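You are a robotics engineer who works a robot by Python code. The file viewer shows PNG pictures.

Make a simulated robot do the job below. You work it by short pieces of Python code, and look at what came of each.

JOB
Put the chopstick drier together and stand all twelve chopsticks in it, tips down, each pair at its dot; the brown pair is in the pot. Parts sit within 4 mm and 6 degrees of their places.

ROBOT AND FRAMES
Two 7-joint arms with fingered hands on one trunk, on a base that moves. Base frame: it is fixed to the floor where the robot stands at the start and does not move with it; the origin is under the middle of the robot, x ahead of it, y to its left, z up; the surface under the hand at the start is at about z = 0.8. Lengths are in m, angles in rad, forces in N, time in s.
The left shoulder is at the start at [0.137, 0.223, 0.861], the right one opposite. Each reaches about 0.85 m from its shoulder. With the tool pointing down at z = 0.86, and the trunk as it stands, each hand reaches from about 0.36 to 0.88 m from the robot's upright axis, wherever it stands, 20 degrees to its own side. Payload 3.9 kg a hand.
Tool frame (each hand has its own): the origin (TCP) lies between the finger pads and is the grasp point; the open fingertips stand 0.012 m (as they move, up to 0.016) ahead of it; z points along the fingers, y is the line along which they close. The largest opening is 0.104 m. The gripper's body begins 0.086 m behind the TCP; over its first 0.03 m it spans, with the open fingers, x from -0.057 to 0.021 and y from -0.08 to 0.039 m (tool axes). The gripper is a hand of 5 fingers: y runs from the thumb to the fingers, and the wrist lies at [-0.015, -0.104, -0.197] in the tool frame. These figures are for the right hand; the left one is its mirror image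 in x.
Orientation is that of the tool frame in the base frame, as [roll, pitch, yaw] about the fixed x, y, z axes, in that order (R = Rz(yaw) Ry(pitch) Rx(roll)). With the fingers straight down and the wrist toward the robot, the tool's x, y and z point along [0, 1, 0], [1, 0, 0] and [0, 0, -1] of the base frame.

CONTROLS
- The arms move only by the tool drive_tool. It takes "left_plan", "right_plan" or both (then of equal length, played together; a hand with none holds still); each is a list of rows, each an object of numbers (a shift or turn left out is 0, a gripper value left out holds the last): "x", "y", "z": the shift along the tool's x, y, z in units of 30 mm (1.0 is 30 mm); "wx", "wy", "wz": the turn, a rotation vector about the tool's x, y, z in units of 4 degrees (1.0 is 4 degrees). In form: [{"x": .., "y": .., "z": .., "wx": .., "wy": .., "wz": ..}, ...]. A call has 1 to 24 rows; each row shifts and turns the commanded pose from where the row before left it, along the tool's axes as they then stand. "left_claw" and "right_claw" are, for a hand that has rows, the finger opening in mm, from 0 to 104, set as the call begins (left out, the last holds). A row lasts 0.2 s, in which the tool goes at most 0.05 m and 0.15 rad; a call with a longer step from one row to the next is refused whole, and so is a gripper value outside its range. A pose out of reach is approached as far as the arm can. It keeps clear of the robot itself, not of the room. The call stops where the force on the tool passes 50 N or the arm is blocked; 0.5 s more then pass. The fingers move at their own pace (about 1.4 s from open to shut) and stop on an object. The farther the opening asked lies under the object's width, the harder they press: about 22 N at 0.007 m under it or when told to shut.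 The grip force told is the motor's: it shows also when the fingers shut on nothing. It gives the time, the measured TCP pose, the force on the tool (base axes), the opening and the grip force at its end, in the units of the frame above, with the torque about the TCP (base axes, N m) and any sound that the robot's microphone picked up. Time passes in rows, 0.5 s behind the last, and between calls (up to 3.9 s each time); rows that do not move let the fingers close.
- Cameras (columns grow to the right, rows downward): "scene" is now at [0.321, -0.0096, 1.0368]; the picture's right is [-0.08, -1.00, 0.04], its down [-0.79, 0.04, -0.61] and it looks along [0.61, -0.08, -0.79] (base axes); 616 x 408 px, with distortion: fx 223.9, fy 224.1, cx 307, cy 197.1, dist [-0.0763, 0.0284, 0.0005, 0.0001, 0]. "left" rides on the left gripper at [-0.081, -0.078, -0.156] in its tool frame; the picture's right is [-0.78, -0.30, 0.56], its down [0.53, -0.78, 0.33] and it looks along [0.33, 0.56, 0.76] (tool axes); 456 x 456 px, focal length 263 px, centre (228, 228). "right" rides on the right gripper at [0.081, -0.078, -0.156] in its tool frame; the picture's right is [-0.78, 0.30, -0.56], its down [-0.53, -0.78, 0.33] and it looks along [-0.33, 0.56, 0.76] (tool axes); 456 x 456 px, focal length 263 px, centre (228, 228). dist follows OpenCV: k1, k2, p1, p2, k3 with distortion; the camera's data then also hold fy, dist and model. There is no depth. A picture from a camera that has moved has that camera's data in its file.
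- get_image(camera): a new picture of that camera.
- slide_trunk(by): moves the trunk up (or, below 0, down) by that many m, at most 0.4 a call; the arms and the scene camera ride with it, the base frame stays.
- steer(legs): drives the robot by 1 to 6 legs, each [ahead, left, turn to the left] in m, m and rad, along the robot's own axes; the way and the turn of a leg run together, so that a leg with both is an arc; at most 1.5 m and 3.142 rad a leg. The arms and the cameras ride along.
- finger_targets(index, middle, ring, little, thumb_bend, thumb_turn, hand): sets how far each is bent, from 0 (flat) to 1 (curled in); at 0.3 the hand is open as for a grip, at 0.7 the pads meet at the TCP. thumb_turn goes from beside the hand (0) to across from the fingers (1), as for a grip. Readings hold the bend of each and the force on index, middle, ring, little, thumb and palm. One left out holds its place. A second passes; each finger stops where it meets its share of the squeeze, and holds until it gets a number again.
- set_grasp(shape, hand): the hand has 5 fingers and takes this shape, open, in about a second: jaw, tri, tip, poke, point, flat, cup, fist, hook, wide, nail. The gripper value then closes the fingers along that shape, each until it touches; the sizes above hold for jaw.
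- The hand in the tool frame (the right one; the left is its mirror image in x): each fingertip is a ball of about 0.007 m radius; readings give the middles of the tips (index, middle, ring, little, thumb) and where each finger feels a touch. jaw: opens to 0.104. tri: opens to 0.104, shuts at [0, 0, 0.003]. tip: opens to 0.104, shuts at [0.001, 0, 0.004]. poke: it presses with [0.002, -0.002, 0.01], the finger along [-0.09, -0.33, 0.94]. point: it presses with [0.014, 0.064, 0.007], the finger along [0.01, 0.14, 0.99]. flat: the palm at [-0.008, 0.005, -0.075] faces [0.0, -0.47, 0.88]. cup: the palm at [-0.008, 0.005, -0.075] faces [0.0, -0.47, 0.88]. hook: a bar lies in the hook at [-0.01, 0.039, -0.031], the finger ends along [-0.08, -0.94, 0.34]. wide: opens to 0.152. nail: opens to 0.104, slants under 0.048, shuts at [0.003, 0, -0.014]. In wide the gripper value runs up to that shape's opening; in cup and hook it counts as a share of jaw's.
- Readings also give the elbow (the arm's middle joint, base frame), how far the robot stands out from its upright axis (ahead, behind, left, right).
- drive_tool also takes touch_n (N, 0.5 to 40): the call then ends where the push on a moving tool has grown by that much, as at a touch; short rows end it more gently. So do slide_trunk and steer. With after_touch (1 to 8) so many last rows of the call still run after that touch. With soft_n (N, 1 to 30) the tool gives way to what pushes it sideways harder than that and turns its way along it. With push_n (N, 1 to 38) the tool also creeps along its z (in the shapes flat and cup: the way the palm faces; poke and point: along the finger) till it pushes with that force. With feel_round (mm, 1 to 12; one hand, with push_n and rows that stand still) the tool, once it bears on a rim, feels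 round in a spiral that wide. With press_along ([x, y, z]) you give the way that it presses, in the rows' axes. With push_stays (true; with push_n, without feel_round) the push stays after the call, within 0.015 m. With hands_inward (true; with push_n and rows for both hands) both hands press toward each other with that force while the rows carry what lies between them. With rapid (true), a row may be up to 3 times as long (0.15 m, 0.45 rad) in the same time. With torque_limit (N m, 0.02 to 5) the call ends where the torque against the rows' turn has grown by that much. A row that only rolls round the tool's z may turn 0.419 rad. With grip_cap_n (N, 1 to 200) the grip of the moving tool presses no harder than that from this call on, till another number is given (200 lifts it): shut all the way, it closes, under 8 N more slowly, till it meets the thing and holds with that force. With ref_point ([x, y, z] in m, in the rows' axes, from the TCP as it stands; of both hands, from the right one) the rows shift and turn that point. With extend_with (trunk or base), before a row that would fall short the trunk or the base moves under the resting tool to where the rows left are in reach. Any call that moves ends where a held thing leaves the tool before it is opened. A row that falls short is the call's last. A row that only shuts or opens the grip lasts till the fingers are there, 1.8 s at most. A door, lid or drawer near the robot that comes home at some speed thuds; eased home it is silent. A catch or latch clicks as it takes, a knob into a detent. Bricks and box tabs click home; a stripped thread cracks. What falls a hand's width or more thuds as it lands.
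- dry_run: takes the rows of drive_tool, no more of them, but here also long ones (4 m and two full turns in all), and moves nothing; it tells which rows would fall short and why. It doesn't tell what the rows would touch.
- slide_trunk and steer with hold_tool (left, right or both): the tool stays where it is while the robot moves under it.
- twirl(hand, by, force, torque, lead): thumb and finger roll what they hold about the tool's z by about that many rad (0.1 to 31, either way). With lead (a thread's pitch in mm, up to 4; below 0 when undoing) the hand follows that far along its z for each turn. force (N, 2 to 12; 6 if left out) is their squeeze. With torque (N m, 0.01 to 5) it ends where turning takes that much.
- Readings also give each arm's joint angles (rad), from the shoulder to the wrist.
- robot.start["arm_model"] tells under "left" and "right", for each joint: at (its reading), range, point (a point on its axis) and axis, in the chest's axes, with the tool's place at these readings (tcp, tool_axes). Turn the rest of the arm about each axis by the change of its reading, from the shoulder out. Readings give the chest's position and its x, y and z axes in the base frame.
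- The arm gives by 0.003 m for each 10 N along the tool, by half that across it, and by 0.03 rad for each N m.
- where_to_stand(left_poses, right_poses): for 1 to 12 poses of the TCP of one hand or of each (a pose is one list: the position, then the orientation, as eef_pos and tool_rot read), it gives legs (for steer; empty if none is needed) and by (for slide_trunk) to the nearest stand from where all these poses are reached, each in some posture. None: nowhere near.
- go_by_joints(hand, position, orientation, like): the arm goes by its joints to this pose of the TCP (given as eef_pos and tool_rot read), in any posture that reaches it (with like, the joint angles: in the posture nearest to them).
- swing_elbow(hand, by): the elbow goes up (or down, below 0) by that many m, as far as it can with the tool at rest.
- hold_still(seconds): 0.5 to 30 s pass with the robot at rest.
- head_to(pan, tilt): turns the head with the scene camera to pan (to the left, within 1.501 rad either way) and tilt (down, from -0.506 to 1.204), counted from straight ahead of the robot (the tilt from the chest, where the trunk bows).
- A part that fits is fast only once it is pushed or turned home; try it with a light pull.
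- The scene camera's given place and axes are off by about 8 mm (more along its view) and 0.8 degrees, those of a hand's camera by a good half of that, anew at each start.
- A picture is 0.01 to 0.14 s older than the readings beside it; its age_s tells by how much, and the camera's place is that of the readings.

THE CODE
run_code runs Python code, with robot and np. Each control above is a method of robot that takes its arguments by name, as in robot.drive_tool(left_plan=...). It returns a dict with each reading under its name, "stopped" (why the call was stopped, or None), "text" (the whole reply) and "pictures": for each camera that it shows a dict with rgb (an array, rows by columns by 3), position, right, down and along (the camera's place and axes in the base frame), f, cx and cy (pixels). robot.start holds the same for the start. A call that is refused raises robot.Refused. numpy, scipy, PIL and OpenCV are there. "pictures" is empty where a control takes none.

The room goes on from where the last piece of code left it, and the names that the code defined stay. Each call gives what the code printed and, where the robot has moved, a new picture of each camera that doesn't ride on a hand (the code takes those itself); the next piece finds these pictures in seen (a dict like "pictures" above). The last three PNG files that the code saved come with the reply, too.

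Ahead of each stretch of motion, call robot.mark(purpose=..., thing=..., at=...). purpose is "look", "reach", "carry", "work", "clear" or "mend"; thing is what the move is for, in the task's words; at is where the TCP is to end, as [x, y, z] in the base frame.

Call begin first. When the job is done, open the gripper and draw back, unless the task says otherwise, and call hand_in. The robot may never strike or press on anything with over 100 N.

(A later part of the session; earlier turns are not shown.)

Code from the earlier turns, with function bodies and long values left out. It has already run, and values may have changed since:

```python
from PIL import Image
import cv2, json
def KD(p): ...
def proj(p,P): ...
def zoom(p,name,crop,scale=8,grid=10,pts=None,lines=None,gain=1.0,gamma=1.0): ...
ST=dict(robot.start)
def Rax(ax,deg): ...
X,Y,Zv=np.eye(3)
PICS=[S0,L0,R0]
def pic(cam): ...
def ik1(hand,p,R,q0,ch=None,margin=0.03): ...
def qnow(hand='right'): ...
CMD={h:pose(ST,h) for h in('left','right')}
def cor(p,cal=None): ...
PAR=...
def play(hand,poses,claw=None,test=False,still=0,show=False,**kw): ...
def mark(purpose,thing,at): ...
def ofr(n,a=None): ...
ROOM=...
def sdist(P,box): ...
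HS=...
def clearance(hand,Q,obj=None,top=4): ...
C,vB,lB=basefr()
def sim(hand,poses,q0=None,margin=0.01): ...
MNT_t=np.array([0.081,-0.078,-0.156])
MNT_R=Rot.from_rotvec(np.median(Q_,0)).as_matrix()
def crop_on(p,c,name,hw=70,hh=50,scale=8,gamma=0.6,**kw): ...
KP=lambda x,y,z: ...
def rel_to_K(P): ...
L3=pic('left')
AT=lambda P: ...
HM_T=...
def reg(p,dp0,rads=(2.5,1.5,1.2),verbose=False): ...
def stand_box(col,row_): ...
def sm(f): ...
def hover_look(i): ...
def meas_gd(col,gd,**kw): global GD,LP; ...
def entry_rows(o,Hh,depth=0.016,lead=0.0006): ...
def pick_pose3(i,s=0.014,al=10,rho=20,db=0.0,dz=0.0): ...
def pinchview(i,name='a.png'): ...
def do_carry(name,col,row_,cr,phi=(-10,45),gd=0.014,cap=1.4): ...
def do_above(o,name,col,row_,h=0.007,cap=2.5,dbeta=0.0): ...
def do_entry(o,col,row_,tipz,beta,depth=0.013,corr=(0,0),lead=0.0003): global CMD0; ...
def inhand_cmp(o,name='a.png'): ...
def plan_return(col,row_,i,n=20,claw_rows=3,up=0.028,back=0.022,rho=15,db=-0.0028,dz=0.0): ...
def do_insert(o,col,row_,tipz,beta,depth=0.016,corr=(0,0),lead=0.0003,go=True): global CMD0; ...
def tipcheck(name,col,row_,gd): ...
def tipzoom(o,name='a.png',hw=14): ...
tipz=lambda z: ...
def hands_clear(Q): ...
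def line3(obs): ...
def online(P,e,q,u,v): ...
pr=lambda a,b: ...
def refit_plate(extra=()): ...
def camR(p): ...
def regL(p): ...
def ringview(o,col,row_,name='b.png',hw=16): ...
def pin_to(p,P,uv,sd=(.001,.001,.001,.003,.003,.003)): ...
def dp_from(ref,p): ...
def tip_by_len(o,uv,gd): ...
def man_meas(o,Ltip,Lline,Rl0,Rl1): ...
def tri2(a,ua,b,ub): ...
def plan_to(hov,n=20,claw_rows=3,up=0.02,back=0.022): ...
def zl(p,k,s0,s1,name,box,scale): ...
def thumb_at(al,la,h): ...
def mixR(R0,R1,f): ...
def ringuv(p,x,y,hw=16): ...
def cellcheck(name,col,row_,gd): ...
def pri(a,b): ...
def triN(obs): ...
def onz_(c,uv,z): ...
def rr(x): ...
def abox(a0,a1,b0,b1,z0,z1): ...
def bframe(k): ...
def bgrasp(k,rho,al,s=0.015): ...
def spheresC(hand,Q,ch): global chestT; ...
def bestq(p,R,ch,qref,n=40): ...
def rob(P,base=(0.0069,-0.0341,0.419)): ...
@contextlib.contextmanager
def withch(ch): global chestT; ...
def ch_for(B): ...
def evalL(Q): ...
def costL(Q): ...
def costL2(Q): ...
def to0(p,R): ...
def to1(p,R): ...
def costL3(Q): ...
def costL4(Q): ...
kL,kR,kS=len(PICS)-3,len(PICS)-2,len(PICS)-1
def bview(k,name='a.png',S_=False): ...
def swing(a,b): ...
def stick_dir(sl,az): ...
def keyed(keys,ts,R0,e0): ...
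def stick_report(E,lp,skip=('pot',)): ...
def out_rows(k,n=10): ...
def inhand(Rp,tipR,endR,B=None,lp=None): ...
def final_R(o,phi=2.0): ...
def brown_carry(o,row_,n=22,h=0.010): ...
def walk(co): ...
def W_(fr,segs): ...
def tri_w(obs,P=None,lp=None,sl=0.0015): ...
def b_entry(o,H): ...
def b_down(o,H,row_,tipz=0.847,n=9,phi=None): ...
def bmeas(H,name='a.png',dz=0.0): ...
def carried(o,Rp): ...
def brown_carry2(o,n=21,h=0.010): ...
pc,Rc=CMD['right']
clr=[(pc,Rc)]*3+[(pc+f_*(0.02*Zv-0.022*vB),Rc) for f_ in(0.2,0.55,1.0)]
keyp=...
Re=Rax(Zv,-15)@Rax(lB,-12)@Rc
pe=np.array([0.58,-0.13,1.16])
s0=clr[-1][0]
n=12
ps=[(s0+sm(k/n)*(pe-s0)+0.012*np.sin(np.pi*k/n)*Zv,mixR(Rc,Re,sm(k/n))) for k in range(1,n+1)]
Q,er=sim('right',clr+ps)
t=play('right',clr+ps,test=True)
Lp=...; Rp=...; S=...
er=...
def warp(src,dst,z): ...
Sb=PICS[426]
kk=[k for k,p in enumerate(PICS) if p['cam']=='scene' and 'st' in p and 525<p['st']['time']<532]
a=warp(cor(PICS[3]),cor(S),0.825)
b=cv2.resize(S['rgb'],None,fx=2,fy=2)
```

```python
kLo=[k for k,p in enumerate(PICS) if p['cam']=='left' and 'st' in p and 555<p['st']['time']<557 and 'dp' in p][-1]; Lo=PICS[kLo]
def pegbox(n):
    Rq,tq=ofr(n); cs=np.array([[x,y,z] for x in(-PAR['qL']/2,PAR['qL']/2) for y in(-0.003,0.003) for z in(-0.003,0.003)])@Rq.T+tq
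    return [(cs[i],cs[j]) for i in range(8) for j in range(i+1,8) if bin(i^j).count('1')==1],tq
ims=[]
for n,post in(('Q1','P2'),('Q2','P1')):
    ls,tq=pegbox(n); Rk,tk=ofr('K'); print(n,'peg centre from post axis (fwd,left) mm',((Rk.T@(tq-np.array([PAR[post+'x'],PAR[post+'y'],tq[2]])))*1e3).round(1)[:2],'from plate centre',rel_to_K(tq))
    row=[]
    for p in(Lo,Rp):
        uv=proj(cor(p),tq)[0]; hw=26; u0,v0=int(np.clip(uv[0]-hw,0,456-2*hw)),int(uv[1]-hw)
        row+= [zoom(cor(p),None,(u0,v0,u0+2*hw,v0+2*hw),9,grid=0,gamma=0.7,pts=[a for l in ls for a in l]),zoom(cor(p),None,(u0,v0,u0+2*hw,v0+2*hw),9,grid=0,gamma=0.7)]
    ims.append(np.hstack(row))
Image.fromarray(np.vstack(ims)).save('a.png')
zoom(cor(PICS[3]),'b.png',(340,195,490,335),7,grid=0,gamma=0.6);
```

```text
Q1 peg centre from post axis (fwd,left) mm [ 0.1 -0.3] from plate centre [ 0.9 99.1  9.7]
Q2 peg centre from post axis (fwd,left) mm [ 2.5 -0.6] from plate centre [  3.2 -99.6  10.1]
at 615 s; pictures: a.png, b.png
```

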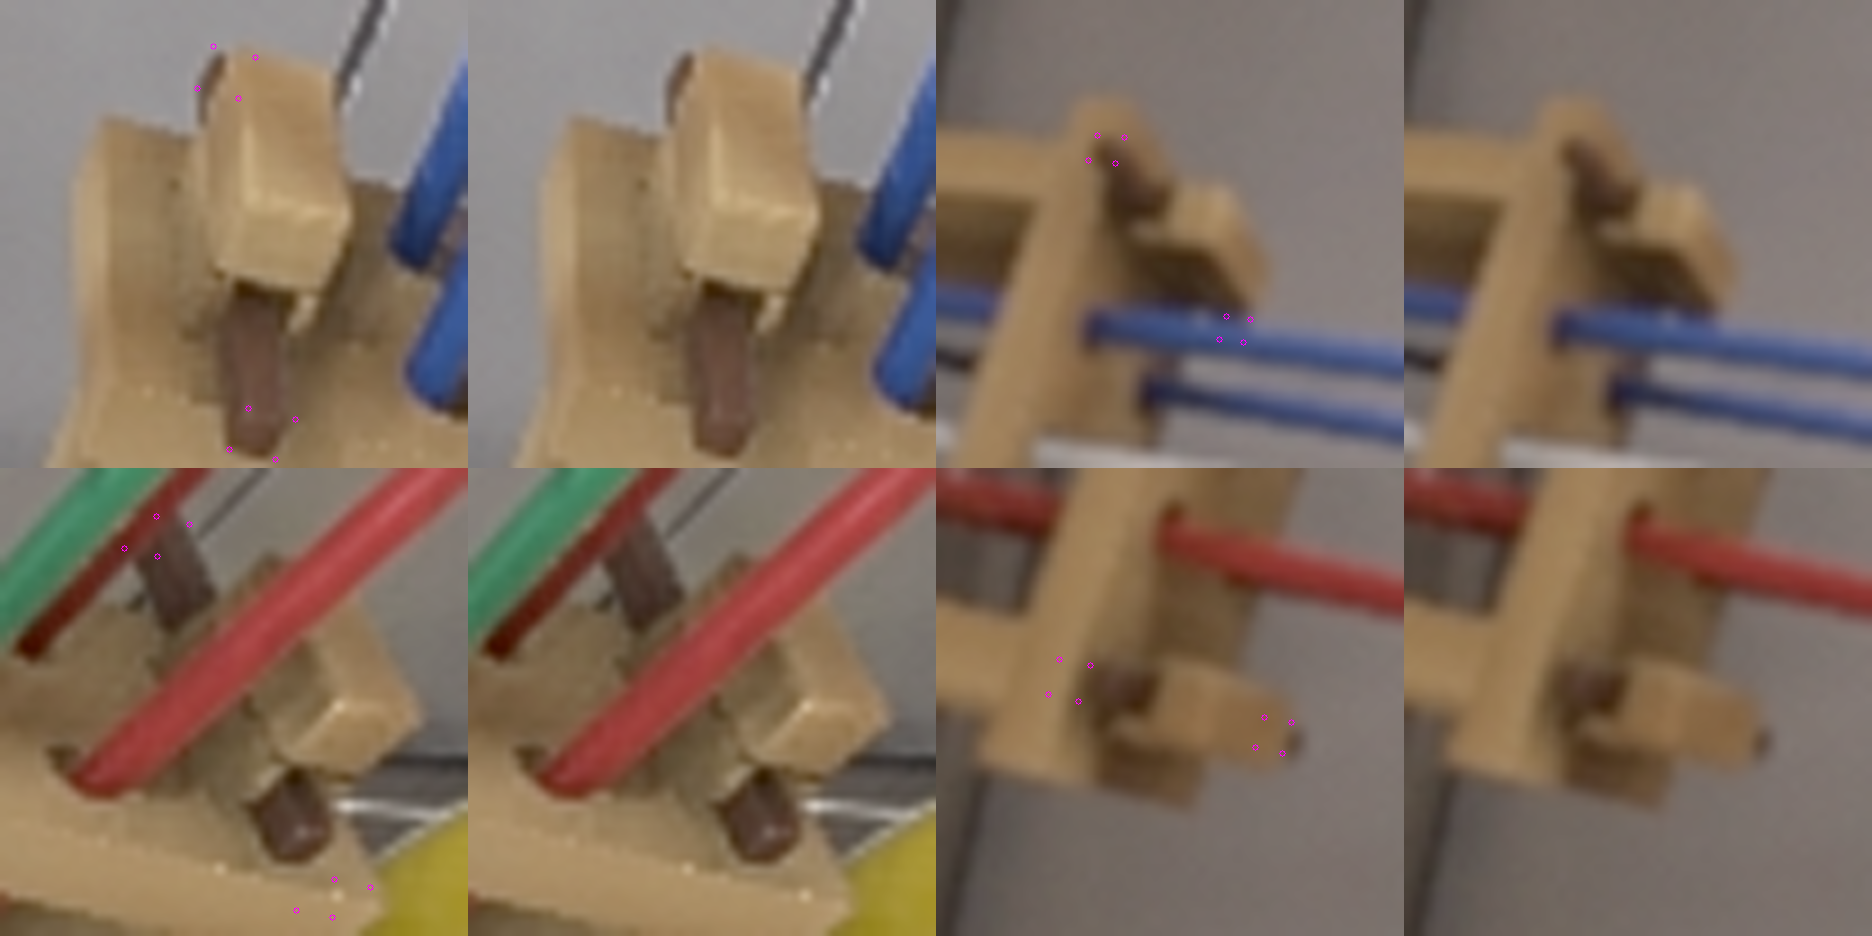

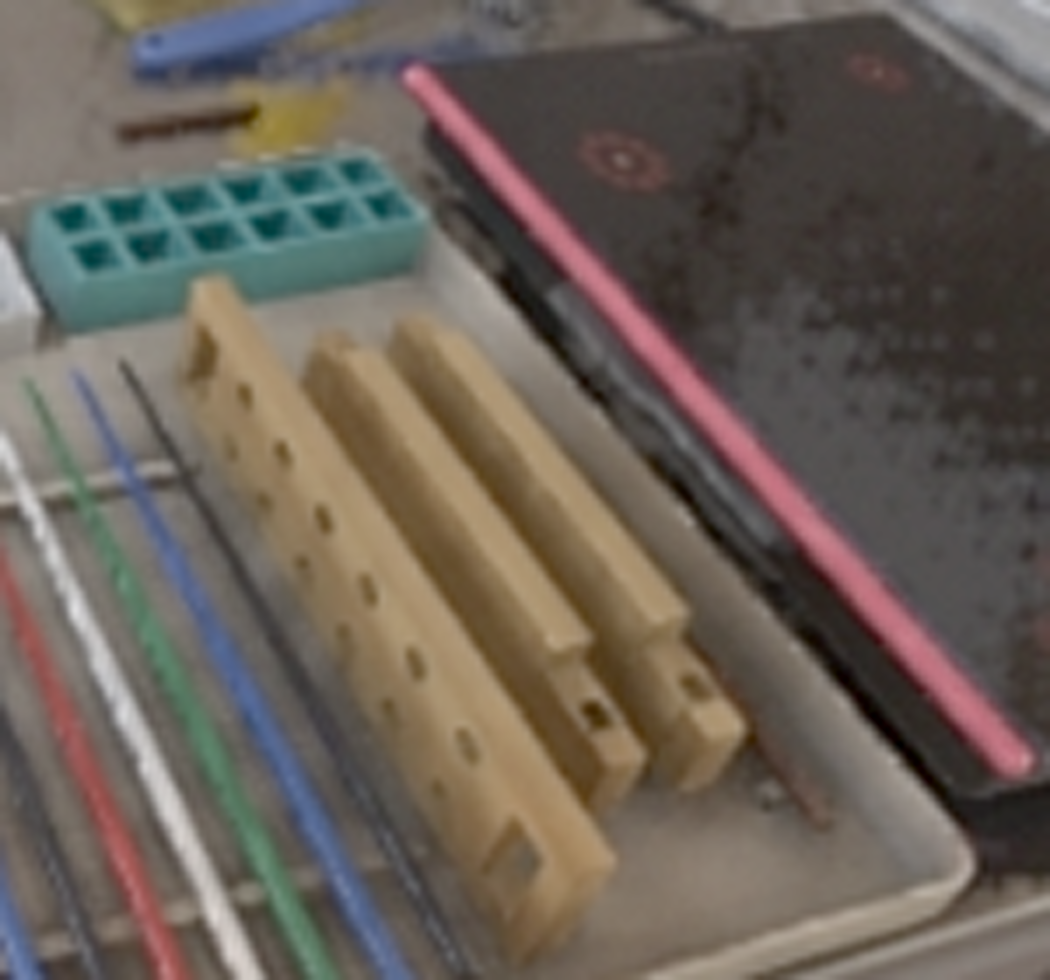

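```python
ls,tq=pegbox('Q2'); ims=[]; seenk=[]
for k,p in enumerate(PICS):
    if p['cam']!='left' or 'st' not in p or p['st']['time']<195 or p['st']['time']>557: continue
    c=cor(p); w=(tq-c['position'])@camR(c).T
    if w[2]<0.1: continue
    uv=proj(c,tq)[0]
    if not(15<uv[0]<445 and 20<uv[1]<430): continue
    seenk.append((k,p['st']['time']))
print(seenk)
sel=[seenk[i] for i in np.unique(np.linspace(0,len(seenk)-1,18).astype(int))]
for k,t_ in sel:
    p=PICS[k]; c=cor(p); uv=proj(c,tq)[0]; hw=30; u0,v0=int(np.clip(uv[0]-hw,0,456-2*hw)),int(np.clip(uv[1]-hw,0,456-2*hw))
    im=zoom(c,None,(u0,v0,u0+2*hw,v0+2*hw),5,grid=0,gamma=0.7,pts=[a for l in ls for a in l]); cv2.putText(im,'%d t%.0f'%(k,t_),(5,18),0,0.6,(255,255,0),1); ims.append(im)
while len(ims)%6: ims.append(np.zeros_like(ims[0]))
Image.fromarray(np.vstack([np.hstack(ims[i:i+6]) for i in range(0,len(ims),6)])).save('a.png')
```

```text
[(150, 223.1), (153, 224.0), (155, 226.3), (157, 227.8), (159, 230.5), (161, 233.4), (163, 243.1), (170, 255.4), (173, 257.0), (176, 258.9), (179, 263.6), (182, 266.8), (184, 268.7), (186, 270.5), (188, 273.9), (191, 273.9), (193, 276.7), (195, 281.7), (198, 283.1), (201, 290.1), (203, 292.8), (205, 295.3), (207, 304.0), (209, 305.4), (211, 306.6), (213, 312.4), (215, 315.9), (218, 315.9), (220, 317.0), (222, 317.0), (224, 318.0), (226, 318.0), (228, 319.8), (231, 322.3), (233, 329.9), (235, 331.3), (237, 332.8), (239, 335.3), (241, 335.3), (245, 340.6), (247, 342.6), (251, 353.0), (253, 354.7), (255, 356.1), (258, 358.3), (260, 365.9), (262, 367.4), (265, 374.5), (267, 375.7), (269, 378.7), (272, 378.7), (274, 386.4), (276, 387.8), (279, 395.1), (281, 396.3), (283, 400.0), (286, 400.0), (288, 407.6), (290, 409.5), (293, 416.8), (296, 416.8), (298, 419.5), (300, 421.2),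 (302, 424.4), (304, 424.4), (305, 424.4), (309, 428.4), (317, 441.0), (319, 443.7), (320, 443.7), (323, 446.4), (328, 450.3), (332, 453.7), (336, 462.1), (338, 464.5), (339, 464.5), (342, 464.5), (344, 464.5), (347, 464.5), (349, 468.2), (352, 468.2), (355, 474.5), (358, 479.1), (360, 480.1), (362, 483.9), (364, 485.3), (366, 487.1), (368, 493.0), (370, 493.0), (373, 494.9), (375, 496.7), (378, 498.9), (380, 498.9), (382, 500.7), (384, 500.7), (387, 508.1), (391, 511.3), (396, 516.3), (398, 517.9), (400, 523.8), (402, 524.9), (404, 526.7), (407, 529.0), (410, 536.3), (413, 539.6), (414, 540.5), (418, 550.2), (420, 551.9), (422, 553.8), (425, 556.1)]
at 615 s; pictures: a.png
```

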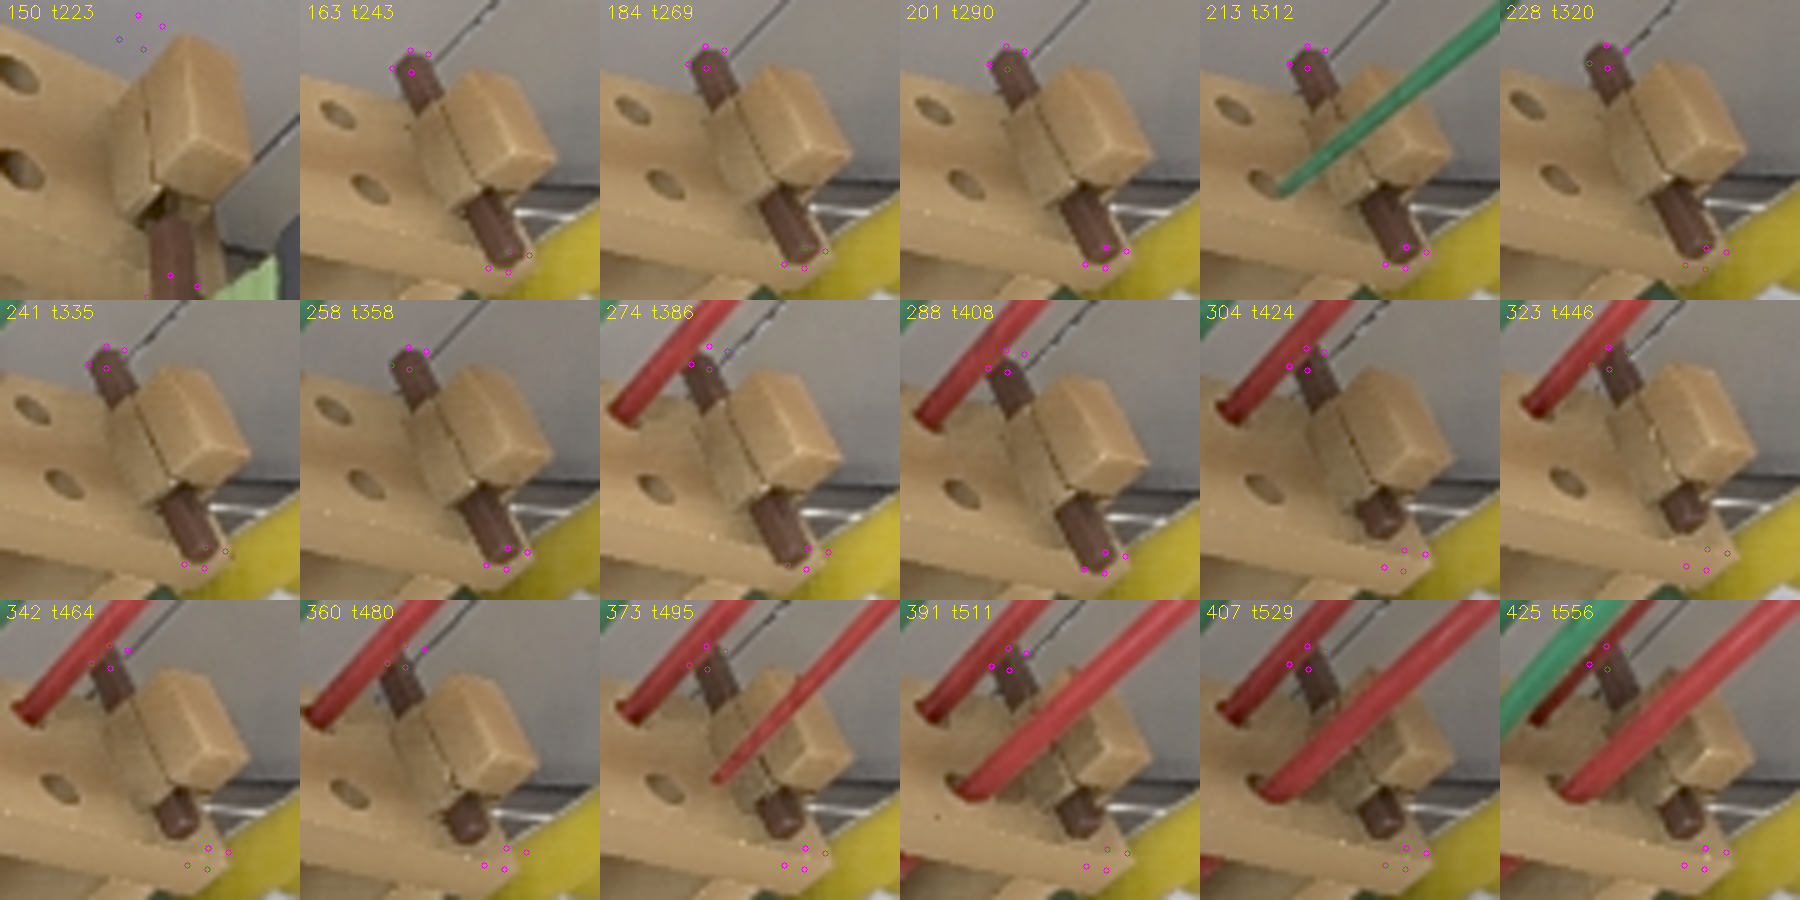

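```python
ims=[]
for k in(290,293,298,300,302,309):
    p=PICS[k]; c=cor(p); uv=proj(c,tq)[0]; hw=50; u0,v0=int(np.clip(uv[0]-hw,0,456-2*hw)),int(np.clip(uv[1]-hw,0,456-2*hw))
    im=zoom(c,None,(u0,v0,u0+2*hw,v0+2*hw),3,grid=0,gamma=0.7); cv2.putText(im,'%d t%.1f'%(k,p['st']['time']),(5,18),0,0.6,(255,255,0),1); ims.append(im)
Image.fromarray(np.hstack(ims)).save('a.png')
Rq,tq=ofr('Q2')
def pegpts(sh): return np.array([[x+sh,y,z] for x in(-PAR['qL']/2,PAR['qL']/2) for y in(-0.003,0.003) for z in(-0.003,0.003)])@Rq.T+tq
kRs=[k for k,p in enumerate(PICS) if p['cam']=='right' and 'dp' in p and 'st' in p and 498<p['st']['time']<502]
ims=[]
for p in(PICS[373],PICS[kRs[-1]],PICS[kRs[0]-0],Rp):
    c=cor(p); uv=proj(c,tq+0.01*Rq[:,0])[0]; hw=38 if p['cam']=='right' and p is not Rp else 25; u0,v0=int(np.clip(uv[0]-hw,0,456-2*hw)),int(np.clip(uv[1]-hw,0,456-2*hw))
    ims.append(cv2.resize(zoom(c,None,(u0,v0,u0+2*hw,v0+2*hw),9 if hw>30 else 14,grid=0,gamma=0.7,pts=pegpts(0.0105)),(680,680)))
Image.fromarray(np.vstack([np.hstack(ims[:2]),np.hstack(ims[2:])])).save('b.png')
ks=[k for k,p in enumerate(PICS) if p['cam']=='right' and 'st' in p and p['st']['time'] in(493.0,523.8,550.2)]; print(ks)
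P,r=triN([(ks[0],(360,128)),([k for k in ks if PICS[k]['st']['time']==523.8][0],(363,163)),(ks[-1],(357,123))]); print('tile cross',P.round(3),r,AT(P).round(3))
P,r=triN([(408,(333,54)),(kS,(407,57)),(3,(697/1.6,218/1.6))]); print('socket',P.round(3),r,AT(P).round(3))
```

```text
[367, 369, 399, 417]
tile cross [0.896 0.295 1.318] [2.2, 4.6, 2.6] [0.929 0.164 1.318]
socket [ 1.023 -0.64   0.973] [4.2, 0.9, 3.3] [ 0.921 -0.78   0.973]
at 615 s; pictures: a.png, b.png
```

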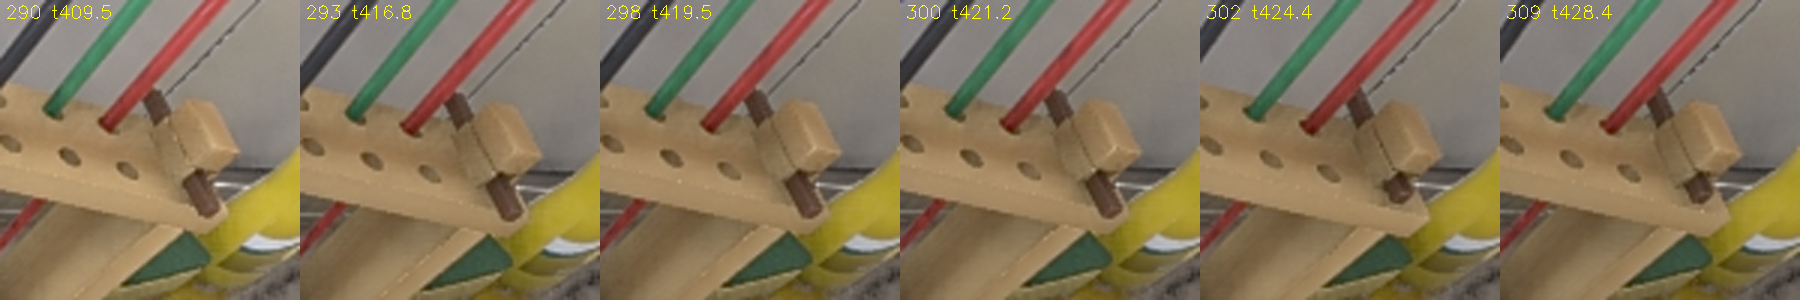

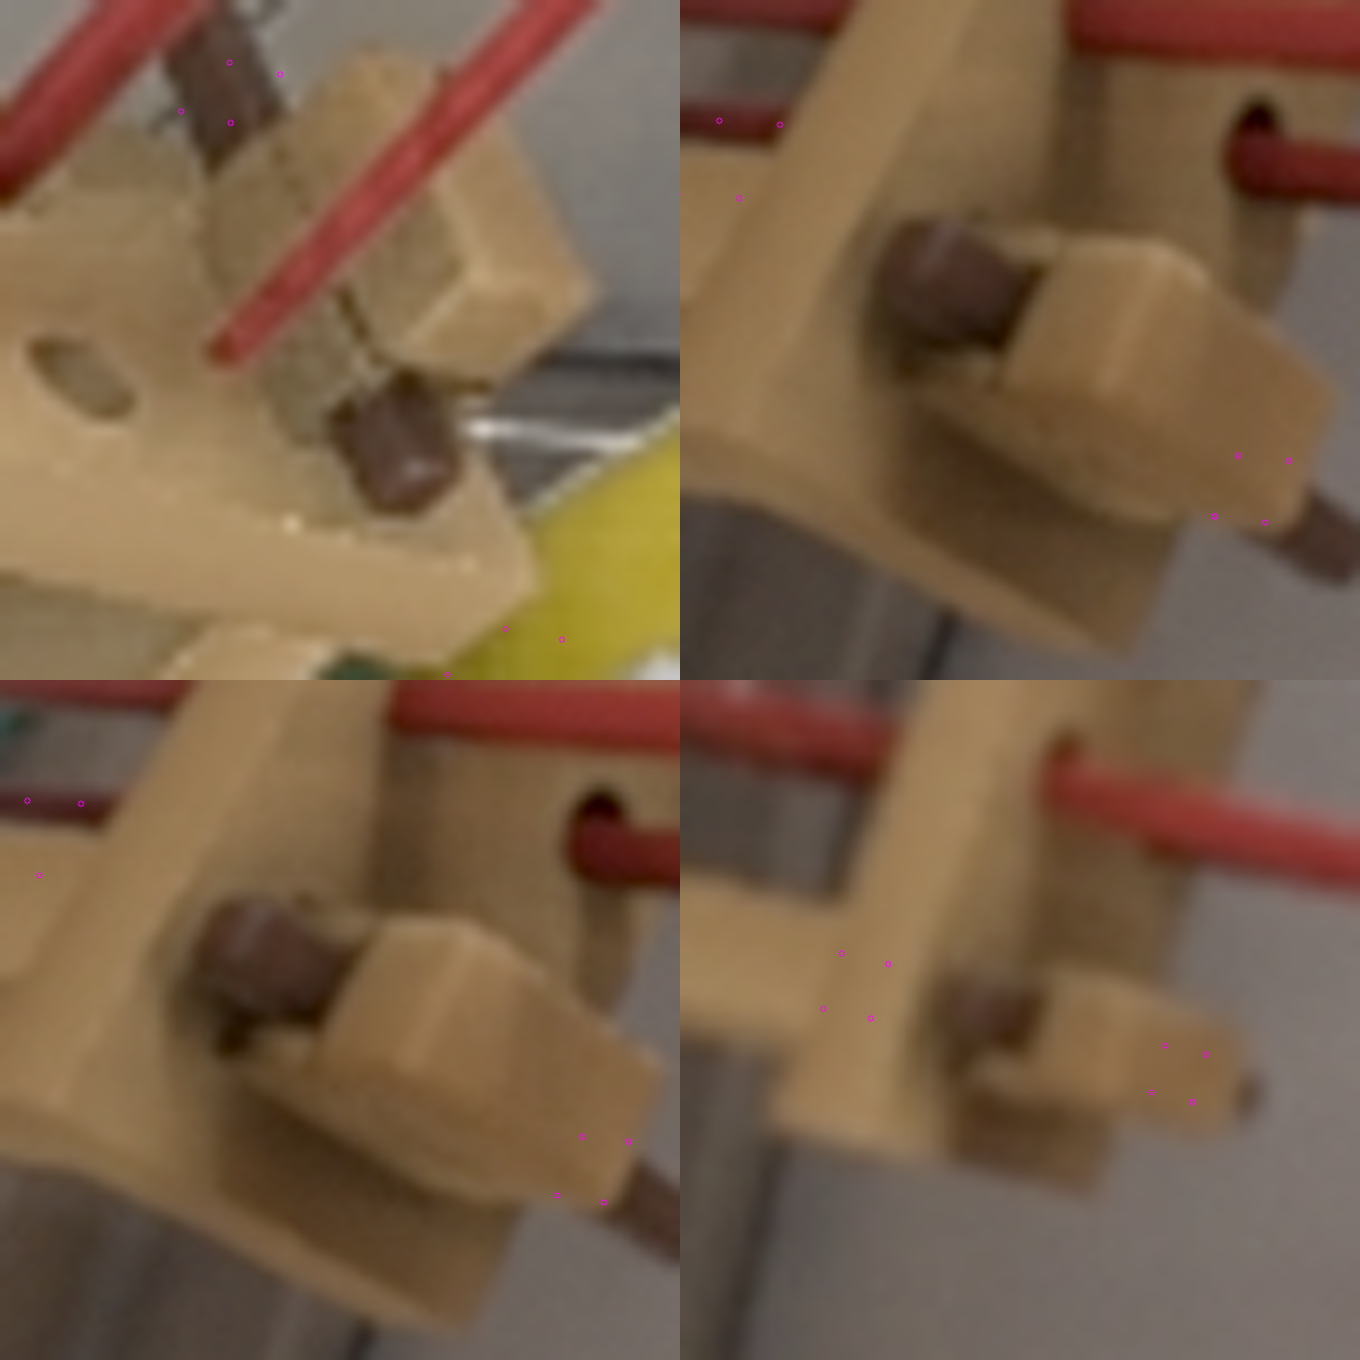

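```python
print(Rq.round(3))
ims=[]
for p in(PICS[373],PICS[kRs[-1]],PICS[kRs[0]],Rp):
    c=cor(p); uv=proj(c,tq-0.01*Rq[:,0])[0]; hw=42 if p['cam']=='right' and p is not Rp else 27; u0,v0=int(np.clip(uv[0]-hw,0,456-2*hw)),int(np.clip(uv[1]-hw,0,456-2*hw))
    ims.append(cv2.resize(zoom(c,None,(u0,v0,u0+2*hw,v0+2*hw),8 if hw>30 else 13,grid=0,gamma=0.7,pts=pegpts(-0.0105)),(680,680)))
Image.fromarray(np.vstack([np.hstack(ims[:2]),np.hstack(ims[2:])])).save('b.png')
```

```text
[[-0.998  0.015 -0.057]
 [ 0.057 -0.006 -0.998]
 [-0.015 -1.     0.005]]
at 615 s; pictures: b.png
```

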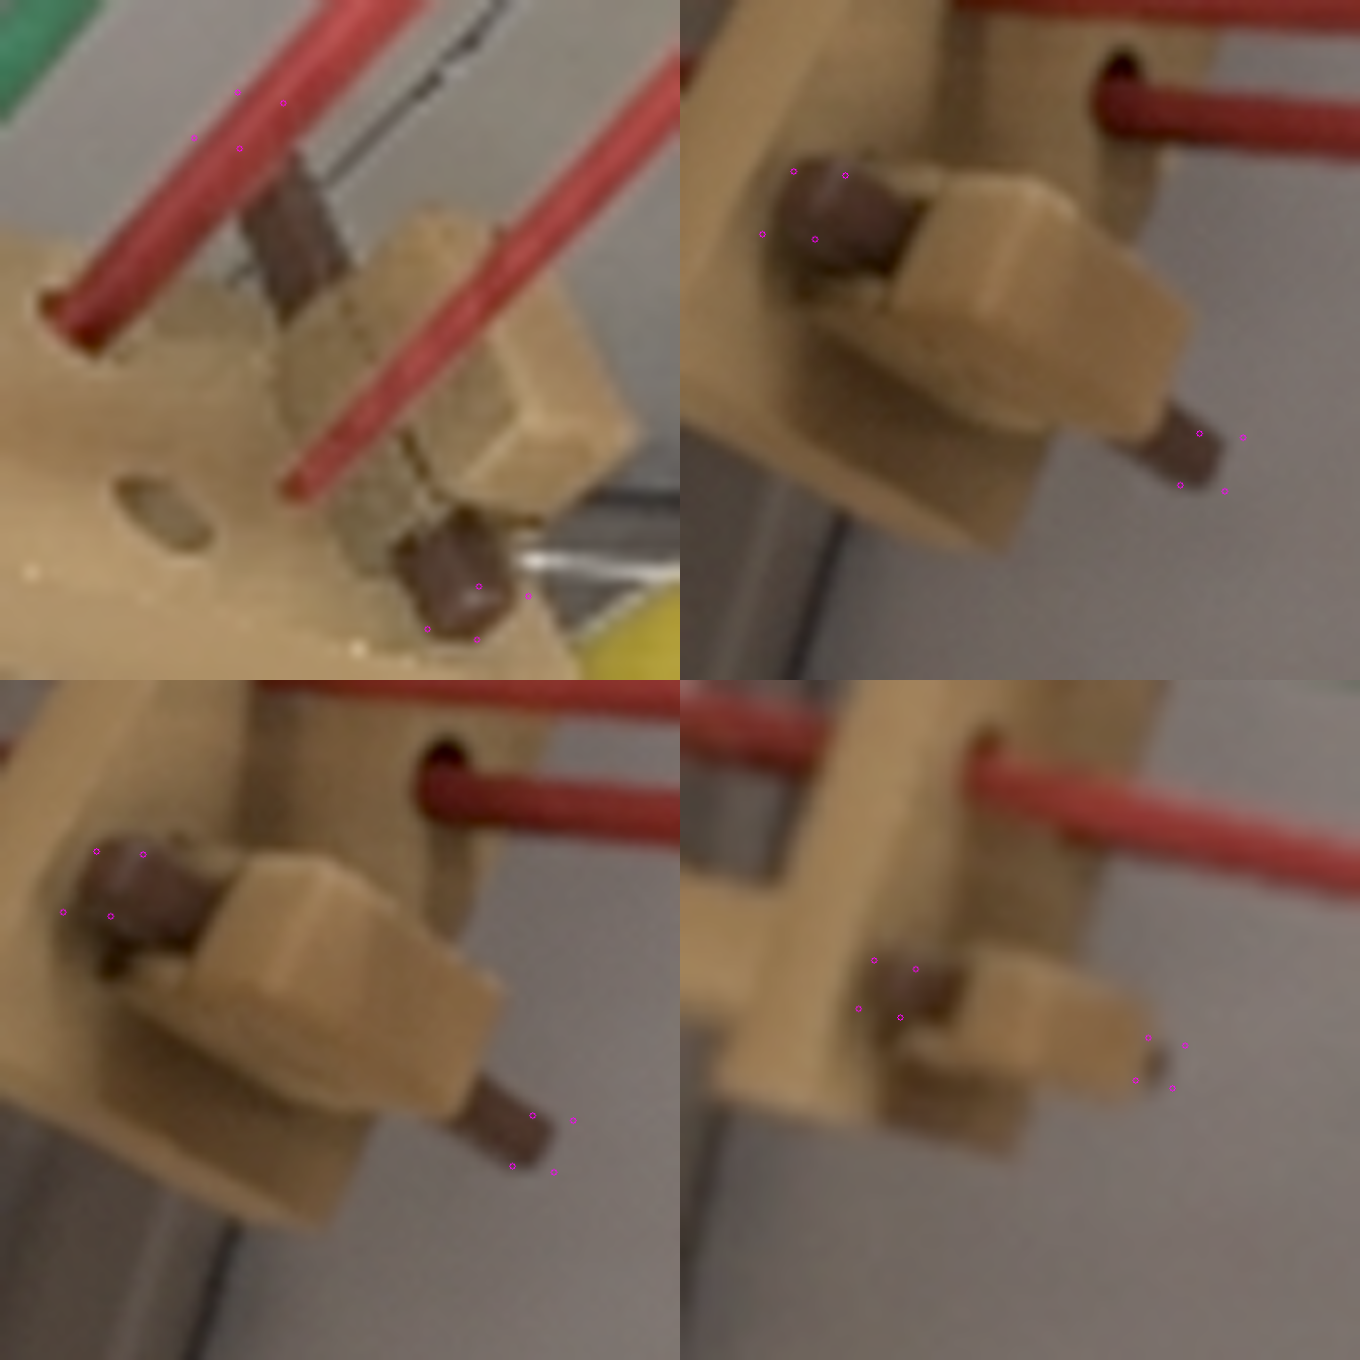

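```python
ROOM['wall']=abox(0.925,1.1,-1.5,1.5,0,2); ROOM['splash']=abox(0.885,1.1,-1.5,1.5,0,0.86)
Rk,tk=ofr('K'); Kp=lambda x,y,z:tk+Rk@np.array([x,y,z])*1e-3
RM={k:v for k,v in ROOM.items() if k not in('pegR','postR')}
RM['postR']=(Rk,Kp(0.7,-99.3,-68),np.array([0.0275,0.0075,0.064])); RM['tenonR']=(Rk,Kp(0.7,-99.3,15),np.array([0.016,0.0075,0.0115]))
ft=np.array(ST['right_fingertips']); print(ft.tolist()); IX=ft[0]
def handpts():
    S_=[];N_=[]
    def cap(a,b,r0,r1,n,nm):
        for f_ in np.linspace(0,1,n): S_.append(np.r_[np.array(a)+f_*(np.array(b)-np.array(a)),r0+f_*(r1-r0)]); N_.append(nm)
    cap(IX,[0.005,0.047,-0.025],0.008,0.009,5,'index'); cap([0.005,0.047,-0.025],[0.008,0.053,-0.05],0.01,0.011,3,'index2'); cap([0.008,0.053,-0.05],[0.008,0.045,-0.09],0.012,0.015,4,'index3')
    cap(ft[4],[0,-0.048,-0.04],0.012,0.016,5,'thumb'); cap([0,-0.048,-0.04],[0,-0.035,-0.1],0.018,0.024,4,'thumb2')
    for x in np.linspace(-0.045,0.011,4):
        for y in np.linspace(-0.04,0.045,5):
            for z in np.linspace(-0.12,-0.035,5):
                if x>0 and z>-0.07: continue
                S_.append([x,y,z,0.014]); N_.append('palm')
    for h in HS[6:]: S_.append(h); N_.append('wrist/cam')
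    S_.append([-0.015,-0.104,-0.197,0.05]); N_.append('wrist')
    return np.array(S_),N_
HP,HN=handpts()
def hclear(poses,top=4):
    out={}
    for p,R in poses:
        X=p+HP[:,:3]@R.T
        for k,b in RM.items():
            D=sdist(X[None],b)[0]-HP[:,3]; i=D.argmin()
            if k not in out or D[i]<out[k][0]: out[k]=(round(float(D[i]),3),k,HN[i])
    return sorted(out.values())[:top]
def pushR(be,rho,yaw=0): return Rax(Zv,yaw)@Rax(vB,rho)@Rax(lB,-be)@np.c_[-vB,lB,-Zv]
def at_tip(P,R): return P-R@IX,R
qc=qnow()
for be in(15,25,35):
    for rho in(20,32,44):
        for yaw in(0,15):
            R=pushR(be,rho,yaw); ps_=[at_tip(Kp(x,-98.7,10.5),R) for x in(64,44.5)]; q,e_,pts=ik1('right',*ps_[0],[0.9,0.8,-0.05,0.7,1.1,-0.8,-1.6])
            print(be,rho,yaw,'ik',round(e_,4),q.round(2),'elbow',pts[3].round(2),hclear(ps_,3))
```

```text
[[-0.0002, 0.029, 0.0032], [-0.0087, -0.0044, -0.0464], [-0.0252, -0.0074, -0.0559], [-0.0357, -0.0076, -0.0626], [-0.0003, -0.0307, 0.0029]]
15 20 0 ik 0.1297 [ 1.18  0.96 -0.18  0.06  1.53 -1.53 -2.05] elbow [ 0.43 -0.19  1.21] [(0.002, 's5b', 'index3'), (0.008, 'plate', 'index'), (0.011, 'tenonR', 'index')]
15 20 15 ik 0.173 [ 1.24  0.97 -0.22  0.06  1.44 -1.75 -2.19] elbow [ 0.43 -0.19  1.22] [(0.007, 's5b', 'index2'), (0.008, 'plate', 'index'), (0.01, 'tenonR', 'index')]
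15 32 0 ik 0.1478 [ 1.07  0.98 -0.14  0.06  1.81 -1.6  -2.03] elbow [ 0.42 -0.2   1.2 ] [(0.008, 'plate', 'index'), (0.011, 's5b', 'index2'), (0.011, 'tenonR', 'index')]
15 32 15 ik 0.1974 [ 1.14  1.   -0.18  0.06  1.71 -1.83 -2.11] elbow [ 0.43 -0.2   1.21] [(-0.009, 'bottle', 'wrist'), (0.008, 'plate', 'index'), (0.011, 'tenonR', 'index')]
15 44 0 ik 0.1634 [ 0.95  0.98 -0.08  0.06  2.06 -1.64 -2.  ] elbow [ 0.42 -0.21  1.18] [(0.008, 'plate', 'index'), (0.011, 'tenonR', 'index'), (0.014, 'postR', 'index')]
15 44 15 ik 0.2186 [ 1.02  1.   -0.11  0.06  1.98 -1.89 -2.  ] elbow [ 0.42 -0.21  1.19] [(-0.033, 'bottle', 'wrist'), (0.008, 'plate', 'index'), (0.013, 'tenonR', 'index')]
25 20 0 ik 0.1021 [ 1.12  0.96 -0.15  0.06  1.63 -1.4  -2.17] elbow [ 0.43 -0.19  1.2 ] [(0.0, 's5b', 'index3'), (0.007, 'tenonR', 'index2'), (0.008, 'plate', 'index')]
25 20 15 ik 0.149 [ 1.18  0.97 -0.19  0.06  1.57 -1.64 -2.29] elbow [ 0.43 -0.19  1.21] [(0.005, 'tenonR', 'index2'), (0.006, 's5b', 'index2'), (0.008, 'plate', 'index')]
25 32 0 ik 0.1189 [ 1.01  0.97 -0.11  0.06  1.89 -1.47 -2.17] elbow [ 0.42 -0.2   1.18] [(0.008, 'plate', 'index'), (0.008, 's5b', 'index2'), (0.008, 'tenonR', 'index2')]
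25 32 15 ik 0.1717 [ 1.08  0.99 -0.15  0.06  1.82 -1.72 -2.21] elbow [ 0.42 -0.2   1.2 ] [(0.007, 'tenonR', 'index2'), (0.008, 'plate', 'index'), (0.009, 'bottle', 'wrist')]
25 44 0 ik 0.1281 [ 0.89  0.96 -0.05  0.08  2.14 -1.5  -2.15] elbow [ 0.41 -0.21  1.16] [(0.008, 'plate', 'index'), (0.008, 'tenonR', 'index2'), (0.014, 'postR', 'index')]
25 44 15 ik 0.1901 [ 0.96  0.99 -0.09  0.06  2.07 -1.77 -2.12] elbow [ 0.42 -0.21  1.18] [(0.001, 'bottle', 'wrist'), (0.008, 'plate', 'index'), (0.008, 'tenonR', 'index2')]
35 20 0 ik 0.076 [ 1.06  0.95 -0.12  0.06  1.75 -1.28 -2.33] elbow [ 0.43 -0.19  1.19] [(-0.002, 's5b', 'index3'), (0.002, 'tenonR', 'index2'), (0.005, 's5f', 'index3')]
35 20 15 ik 0.1176 [ 1.08  0.97 -0.18  0.09  1.75 -1.49 -2.4 ] elbow [ 0.43 -0.2   1.2 ] [(0.001, 'tenonR', 'index2'), (0.005, 's5b', 'index2'), (0.006, 'plate', 'index')]
35 32 0 ik 0.0914 [ 0.95  0.95 -0.06  0.06  1.98 -1.35 -2.32] elbow [ 0.42 -0.2   1.17] [(0.003, 'tenonR', 'index2'), (0.005, 's5b', 'index2'), (0.007, 'plate', 'index')]
35 32 15 ik 0.1329 [ 0.98  0.97 -0.14  0.09  1.98 -1.53 -2.34] elbow [ 0.42 -0.2   1.18] [(0.003, 'tenonR', 'index2'), (0.007, 'plate', 'index'), (0.011, 's5b', 'index2')]
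35 44 0 ik 0.1097 [ 0.52  0.94  0.14  0.46  2.3  -1.25 -2.15] elbow [ 0.37 -0.23  1.11] [(0.003, 'tenonR', 'index2'), (0.007, 'plate', 'index'), (0.011, 's5b', 'index2')]
35 44 15 ik 0.1444 [ 0.88  0.96 -0.08  0.1   2.19 -1.55 -2.27] elbow [ 0.41 -0.21  1.16] [(0.004, 'tenonR', 'index2'), (0.007, 'plate', 'index'), (0.014, 'postR', 'index')]
at 615 s; pictures: none, as the robot has not moved
```

```python
import inspect
print(ST['text'][:2500])
print(Kp(64,-98.7,10.5), Kp(0,0,0), Kp(50.8,-98.7,10.5))
print(RM.keys())
for k,v in RM.items(): print(k, str(v)[:300].replace('\n',' '))
print(HP.shape, len(HN))
print(ROOM.keys())
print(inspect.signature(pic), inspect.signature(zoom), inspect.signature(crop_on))
from PIL import Image
p=pic('right'); s=pic('scene')
Image.fromarray(p['rgb']).resize((912,912),Image.LANCZOS).save('a.png')
Image.fromarray(s['rgb']).resize((1232,816),Image.LANCZOS).save('b.png')
```

```text
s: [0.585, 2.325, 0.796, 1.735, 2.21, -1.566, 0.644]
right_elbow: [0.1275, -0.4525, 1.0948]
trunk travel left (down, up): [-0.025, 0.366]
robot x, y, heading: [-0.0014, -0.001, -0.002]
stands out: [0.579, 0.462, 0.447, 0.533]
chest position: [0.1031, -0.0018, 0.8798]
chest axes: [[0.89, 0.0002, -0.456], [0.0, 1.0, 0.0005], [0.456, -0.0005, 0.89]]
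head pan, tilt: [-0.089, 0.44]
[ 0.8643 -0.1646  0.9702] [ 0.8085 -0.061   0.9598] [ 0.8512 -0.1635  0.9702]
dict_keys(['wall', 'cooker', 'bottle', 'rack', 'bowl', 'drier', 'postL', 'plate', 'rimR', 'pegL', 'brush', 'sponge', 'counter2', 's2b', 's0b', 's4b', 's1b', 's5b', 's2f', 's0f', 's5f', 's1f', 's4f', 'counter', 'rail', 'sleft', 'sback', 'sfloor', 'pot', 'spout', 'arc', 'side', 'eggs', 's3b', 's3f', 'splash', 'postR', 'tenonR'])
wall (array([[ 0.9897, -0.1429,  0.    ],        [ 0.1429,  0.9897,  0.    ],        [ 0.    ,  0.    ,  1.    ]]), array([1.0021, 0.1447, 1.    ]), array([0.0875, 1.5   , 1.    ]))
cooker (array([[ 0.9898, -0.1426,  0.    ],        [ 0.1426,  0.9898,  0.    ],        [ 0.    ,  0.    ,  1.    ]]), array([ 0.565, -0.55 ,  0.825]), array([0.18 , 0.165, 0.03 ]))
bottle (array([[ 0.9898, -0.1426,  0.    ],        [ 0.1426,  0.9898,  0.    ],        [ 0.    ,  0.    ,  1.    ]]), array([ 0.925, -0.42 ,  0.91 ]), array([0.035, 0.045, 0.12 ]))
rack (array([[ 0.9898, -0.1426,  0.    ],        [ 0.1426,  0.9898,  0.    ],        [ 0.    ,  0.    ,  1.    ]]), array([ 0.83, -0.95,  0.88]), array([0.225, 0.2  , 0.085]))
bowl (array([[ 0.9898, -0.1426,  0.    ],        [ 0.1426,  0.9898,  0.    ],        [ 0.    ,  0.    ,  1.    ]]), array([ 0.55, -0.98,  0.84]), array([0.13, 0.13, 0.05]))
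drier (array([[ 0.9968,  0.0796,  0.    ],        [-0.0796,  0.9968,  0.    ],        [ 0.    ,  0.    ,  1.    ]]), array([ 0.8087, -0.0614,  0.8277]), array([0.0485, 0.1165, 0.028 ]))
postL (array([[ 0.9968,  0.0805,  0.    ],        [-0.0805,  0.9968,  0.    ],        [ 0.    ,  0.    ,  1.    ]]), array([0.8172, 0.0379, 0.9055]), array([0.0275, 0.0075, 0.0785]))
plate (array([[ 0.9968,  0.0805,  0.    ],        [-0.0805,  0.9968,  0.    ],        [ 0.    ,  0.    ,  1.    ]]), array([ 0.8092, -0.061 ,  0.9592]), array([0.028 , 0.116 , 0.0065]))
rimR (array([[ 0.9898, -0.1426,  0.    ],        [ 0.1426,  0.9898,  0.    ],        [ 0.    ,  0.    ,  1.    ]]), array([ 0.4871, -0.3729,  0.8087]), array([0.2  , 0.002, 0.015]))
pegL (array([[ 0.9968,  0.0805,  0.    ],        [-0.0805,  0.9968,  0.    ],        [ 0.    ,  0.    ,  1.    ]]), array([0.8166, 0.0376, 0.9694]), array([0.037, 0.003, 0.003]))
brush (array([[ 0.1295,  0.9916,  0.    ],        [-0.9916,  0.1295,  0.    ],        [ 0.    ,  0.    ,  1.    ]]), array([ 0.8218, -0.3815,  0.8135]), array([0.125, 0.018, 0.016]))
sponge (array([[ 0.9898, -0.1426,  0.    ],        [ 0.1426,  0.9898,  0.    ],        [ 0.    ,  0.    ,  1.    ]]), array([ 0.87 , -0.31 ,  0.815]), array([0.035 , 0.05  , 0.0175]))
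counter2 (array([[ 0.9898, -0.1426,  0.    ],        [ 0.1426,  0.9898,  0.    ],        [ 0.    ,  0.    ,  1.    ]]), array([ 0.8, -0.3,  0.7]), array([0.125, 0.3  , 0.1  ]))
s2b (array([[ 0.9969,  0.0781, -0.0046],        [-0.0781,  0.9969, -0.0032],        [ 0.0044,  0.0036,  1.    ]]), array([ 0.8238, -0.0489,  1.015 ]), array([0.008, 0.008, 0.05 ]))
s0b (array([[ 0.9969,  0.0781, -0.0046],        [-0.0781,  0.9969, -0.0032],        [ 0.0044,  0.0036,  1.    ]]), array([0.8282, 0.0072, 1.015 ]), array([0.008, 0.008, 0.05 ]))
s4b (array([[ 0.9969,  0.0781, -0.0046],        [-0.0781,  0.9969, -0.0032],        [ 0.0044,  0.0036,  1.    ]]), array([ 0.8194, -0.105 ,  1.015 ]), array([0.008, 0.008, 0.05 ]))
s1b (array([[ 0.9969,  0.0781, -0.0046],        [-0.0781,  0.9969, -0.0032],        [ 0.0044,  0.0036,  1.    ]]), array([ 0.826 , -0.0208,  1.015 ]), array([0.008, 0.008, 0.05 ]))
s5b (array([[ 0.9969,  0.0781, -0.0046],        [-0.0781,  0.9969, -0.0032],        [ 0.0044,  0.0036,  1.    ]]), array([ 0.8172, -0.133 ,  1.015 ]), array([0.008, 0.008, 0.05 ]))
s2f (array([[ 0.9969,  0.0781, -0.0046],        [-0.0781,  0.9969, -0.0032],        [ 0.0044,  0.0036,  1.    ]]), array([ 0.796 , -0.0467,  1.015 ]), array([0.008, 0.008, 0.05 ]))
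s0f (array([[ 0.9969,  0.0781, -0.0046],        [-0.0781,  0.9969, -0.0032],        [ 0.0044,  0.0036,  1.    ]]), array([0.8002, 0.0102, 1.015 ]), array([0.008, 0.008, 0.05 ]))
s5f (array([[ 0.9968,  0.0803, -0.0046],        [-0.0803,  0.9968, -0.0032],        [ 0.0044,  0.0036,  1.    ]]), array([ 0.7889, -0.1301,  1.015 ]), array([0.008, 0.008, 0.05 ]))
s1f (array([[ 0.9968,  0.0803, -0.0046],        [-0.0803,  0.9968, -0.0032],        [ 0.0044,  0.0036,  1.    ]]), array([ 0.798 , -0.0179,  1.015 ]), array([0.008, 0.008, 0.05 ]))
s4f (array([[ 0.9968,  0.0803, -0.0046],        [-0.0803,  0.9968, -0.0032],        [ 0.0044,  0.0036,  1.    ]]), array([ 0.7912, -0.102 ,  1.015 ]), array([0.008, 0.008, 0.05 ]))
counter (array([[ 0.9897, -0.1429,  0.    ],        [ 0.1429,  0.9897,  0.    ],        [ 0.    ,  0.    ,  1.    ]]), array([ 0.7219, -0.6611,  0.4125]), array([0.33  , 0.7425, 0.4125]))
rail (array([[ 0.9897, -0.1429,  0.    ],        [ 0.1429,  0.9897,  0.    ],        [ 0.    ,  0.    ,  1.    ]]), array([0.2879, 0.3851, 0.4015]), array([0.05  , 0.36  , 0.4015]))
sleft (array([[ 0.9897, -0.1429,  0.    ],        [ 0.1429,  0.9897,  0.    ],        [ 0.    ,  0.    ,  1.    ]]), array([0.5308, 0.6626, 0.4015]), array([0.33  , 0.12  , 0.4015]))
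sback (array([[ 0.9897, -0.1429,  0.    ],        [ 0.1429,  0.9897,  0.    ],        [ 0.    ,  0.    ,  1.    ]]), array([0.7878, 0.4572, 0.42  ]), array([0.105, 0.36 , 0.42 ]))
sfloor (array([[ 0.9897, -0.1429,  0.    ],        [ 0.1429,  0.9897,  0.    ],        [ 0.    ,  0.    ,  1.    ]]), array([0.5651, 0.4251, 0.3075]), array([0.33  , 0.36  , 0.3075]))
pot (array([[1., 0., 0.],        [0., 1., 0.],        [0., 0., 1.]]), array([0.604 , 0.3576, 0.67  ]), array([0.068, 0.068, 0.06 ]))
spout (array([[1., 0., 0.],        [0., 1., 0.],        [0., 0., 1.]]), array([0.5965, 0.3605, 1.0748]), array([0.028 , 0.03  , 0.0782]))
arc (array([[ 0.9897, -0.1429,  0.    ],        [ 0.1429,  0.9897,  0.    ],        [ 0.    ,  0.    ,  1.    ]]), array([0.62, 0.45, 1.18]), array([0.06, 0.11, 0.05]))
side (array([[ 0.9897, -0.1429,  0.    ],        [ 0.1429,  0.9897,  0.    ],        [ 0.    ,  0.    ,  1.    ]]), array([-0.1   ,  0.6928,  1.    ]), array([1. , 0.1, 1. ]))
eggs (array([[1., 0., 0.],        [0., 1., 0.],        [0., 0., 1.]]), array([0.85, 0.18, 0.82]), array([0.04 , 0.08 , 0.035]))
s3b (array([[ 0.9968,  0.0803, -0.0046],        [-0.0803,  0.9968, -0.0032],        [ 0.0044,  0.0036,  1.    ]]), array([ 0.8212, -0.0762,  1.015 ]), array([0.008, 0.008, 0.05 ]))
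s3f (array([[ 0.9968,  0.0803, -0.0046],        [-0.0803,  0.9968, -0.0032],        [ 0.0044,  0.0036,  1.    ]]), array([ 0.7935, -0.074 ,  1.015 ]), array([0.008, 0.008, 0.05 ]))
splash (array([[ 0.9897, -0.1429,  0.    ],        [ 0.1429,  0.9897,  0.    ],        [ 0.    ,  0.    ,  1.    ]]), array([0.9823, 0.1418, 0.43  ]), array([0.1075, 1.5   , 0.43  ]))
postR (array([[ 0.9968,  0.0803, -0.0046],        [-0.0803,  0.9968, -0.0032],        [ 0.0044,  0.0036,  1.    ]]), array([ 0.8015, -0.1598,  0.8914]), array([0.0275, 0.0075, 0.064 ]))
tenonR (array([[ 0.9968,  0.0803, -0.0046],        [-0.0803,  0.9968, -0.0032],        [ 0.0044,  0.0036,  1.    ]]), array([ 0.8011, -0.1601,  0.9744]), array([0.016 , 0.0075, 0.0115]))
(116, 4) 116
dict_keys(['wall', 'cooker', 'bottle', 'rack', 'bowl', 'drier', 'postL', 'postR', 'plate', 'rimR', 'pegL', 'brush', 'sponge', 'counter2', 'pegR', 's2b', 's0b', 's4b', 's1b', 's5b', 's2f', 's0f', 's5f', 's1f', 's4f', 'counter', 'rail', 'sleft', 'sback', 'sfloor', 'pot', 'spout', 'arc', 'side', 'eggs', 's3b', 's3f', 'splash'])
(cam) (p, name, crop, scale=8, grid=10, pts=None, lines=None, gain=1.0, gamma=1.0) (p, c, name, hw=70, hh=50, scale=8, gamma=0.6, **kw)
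at 615 s; pictures: a.png, b.png
```

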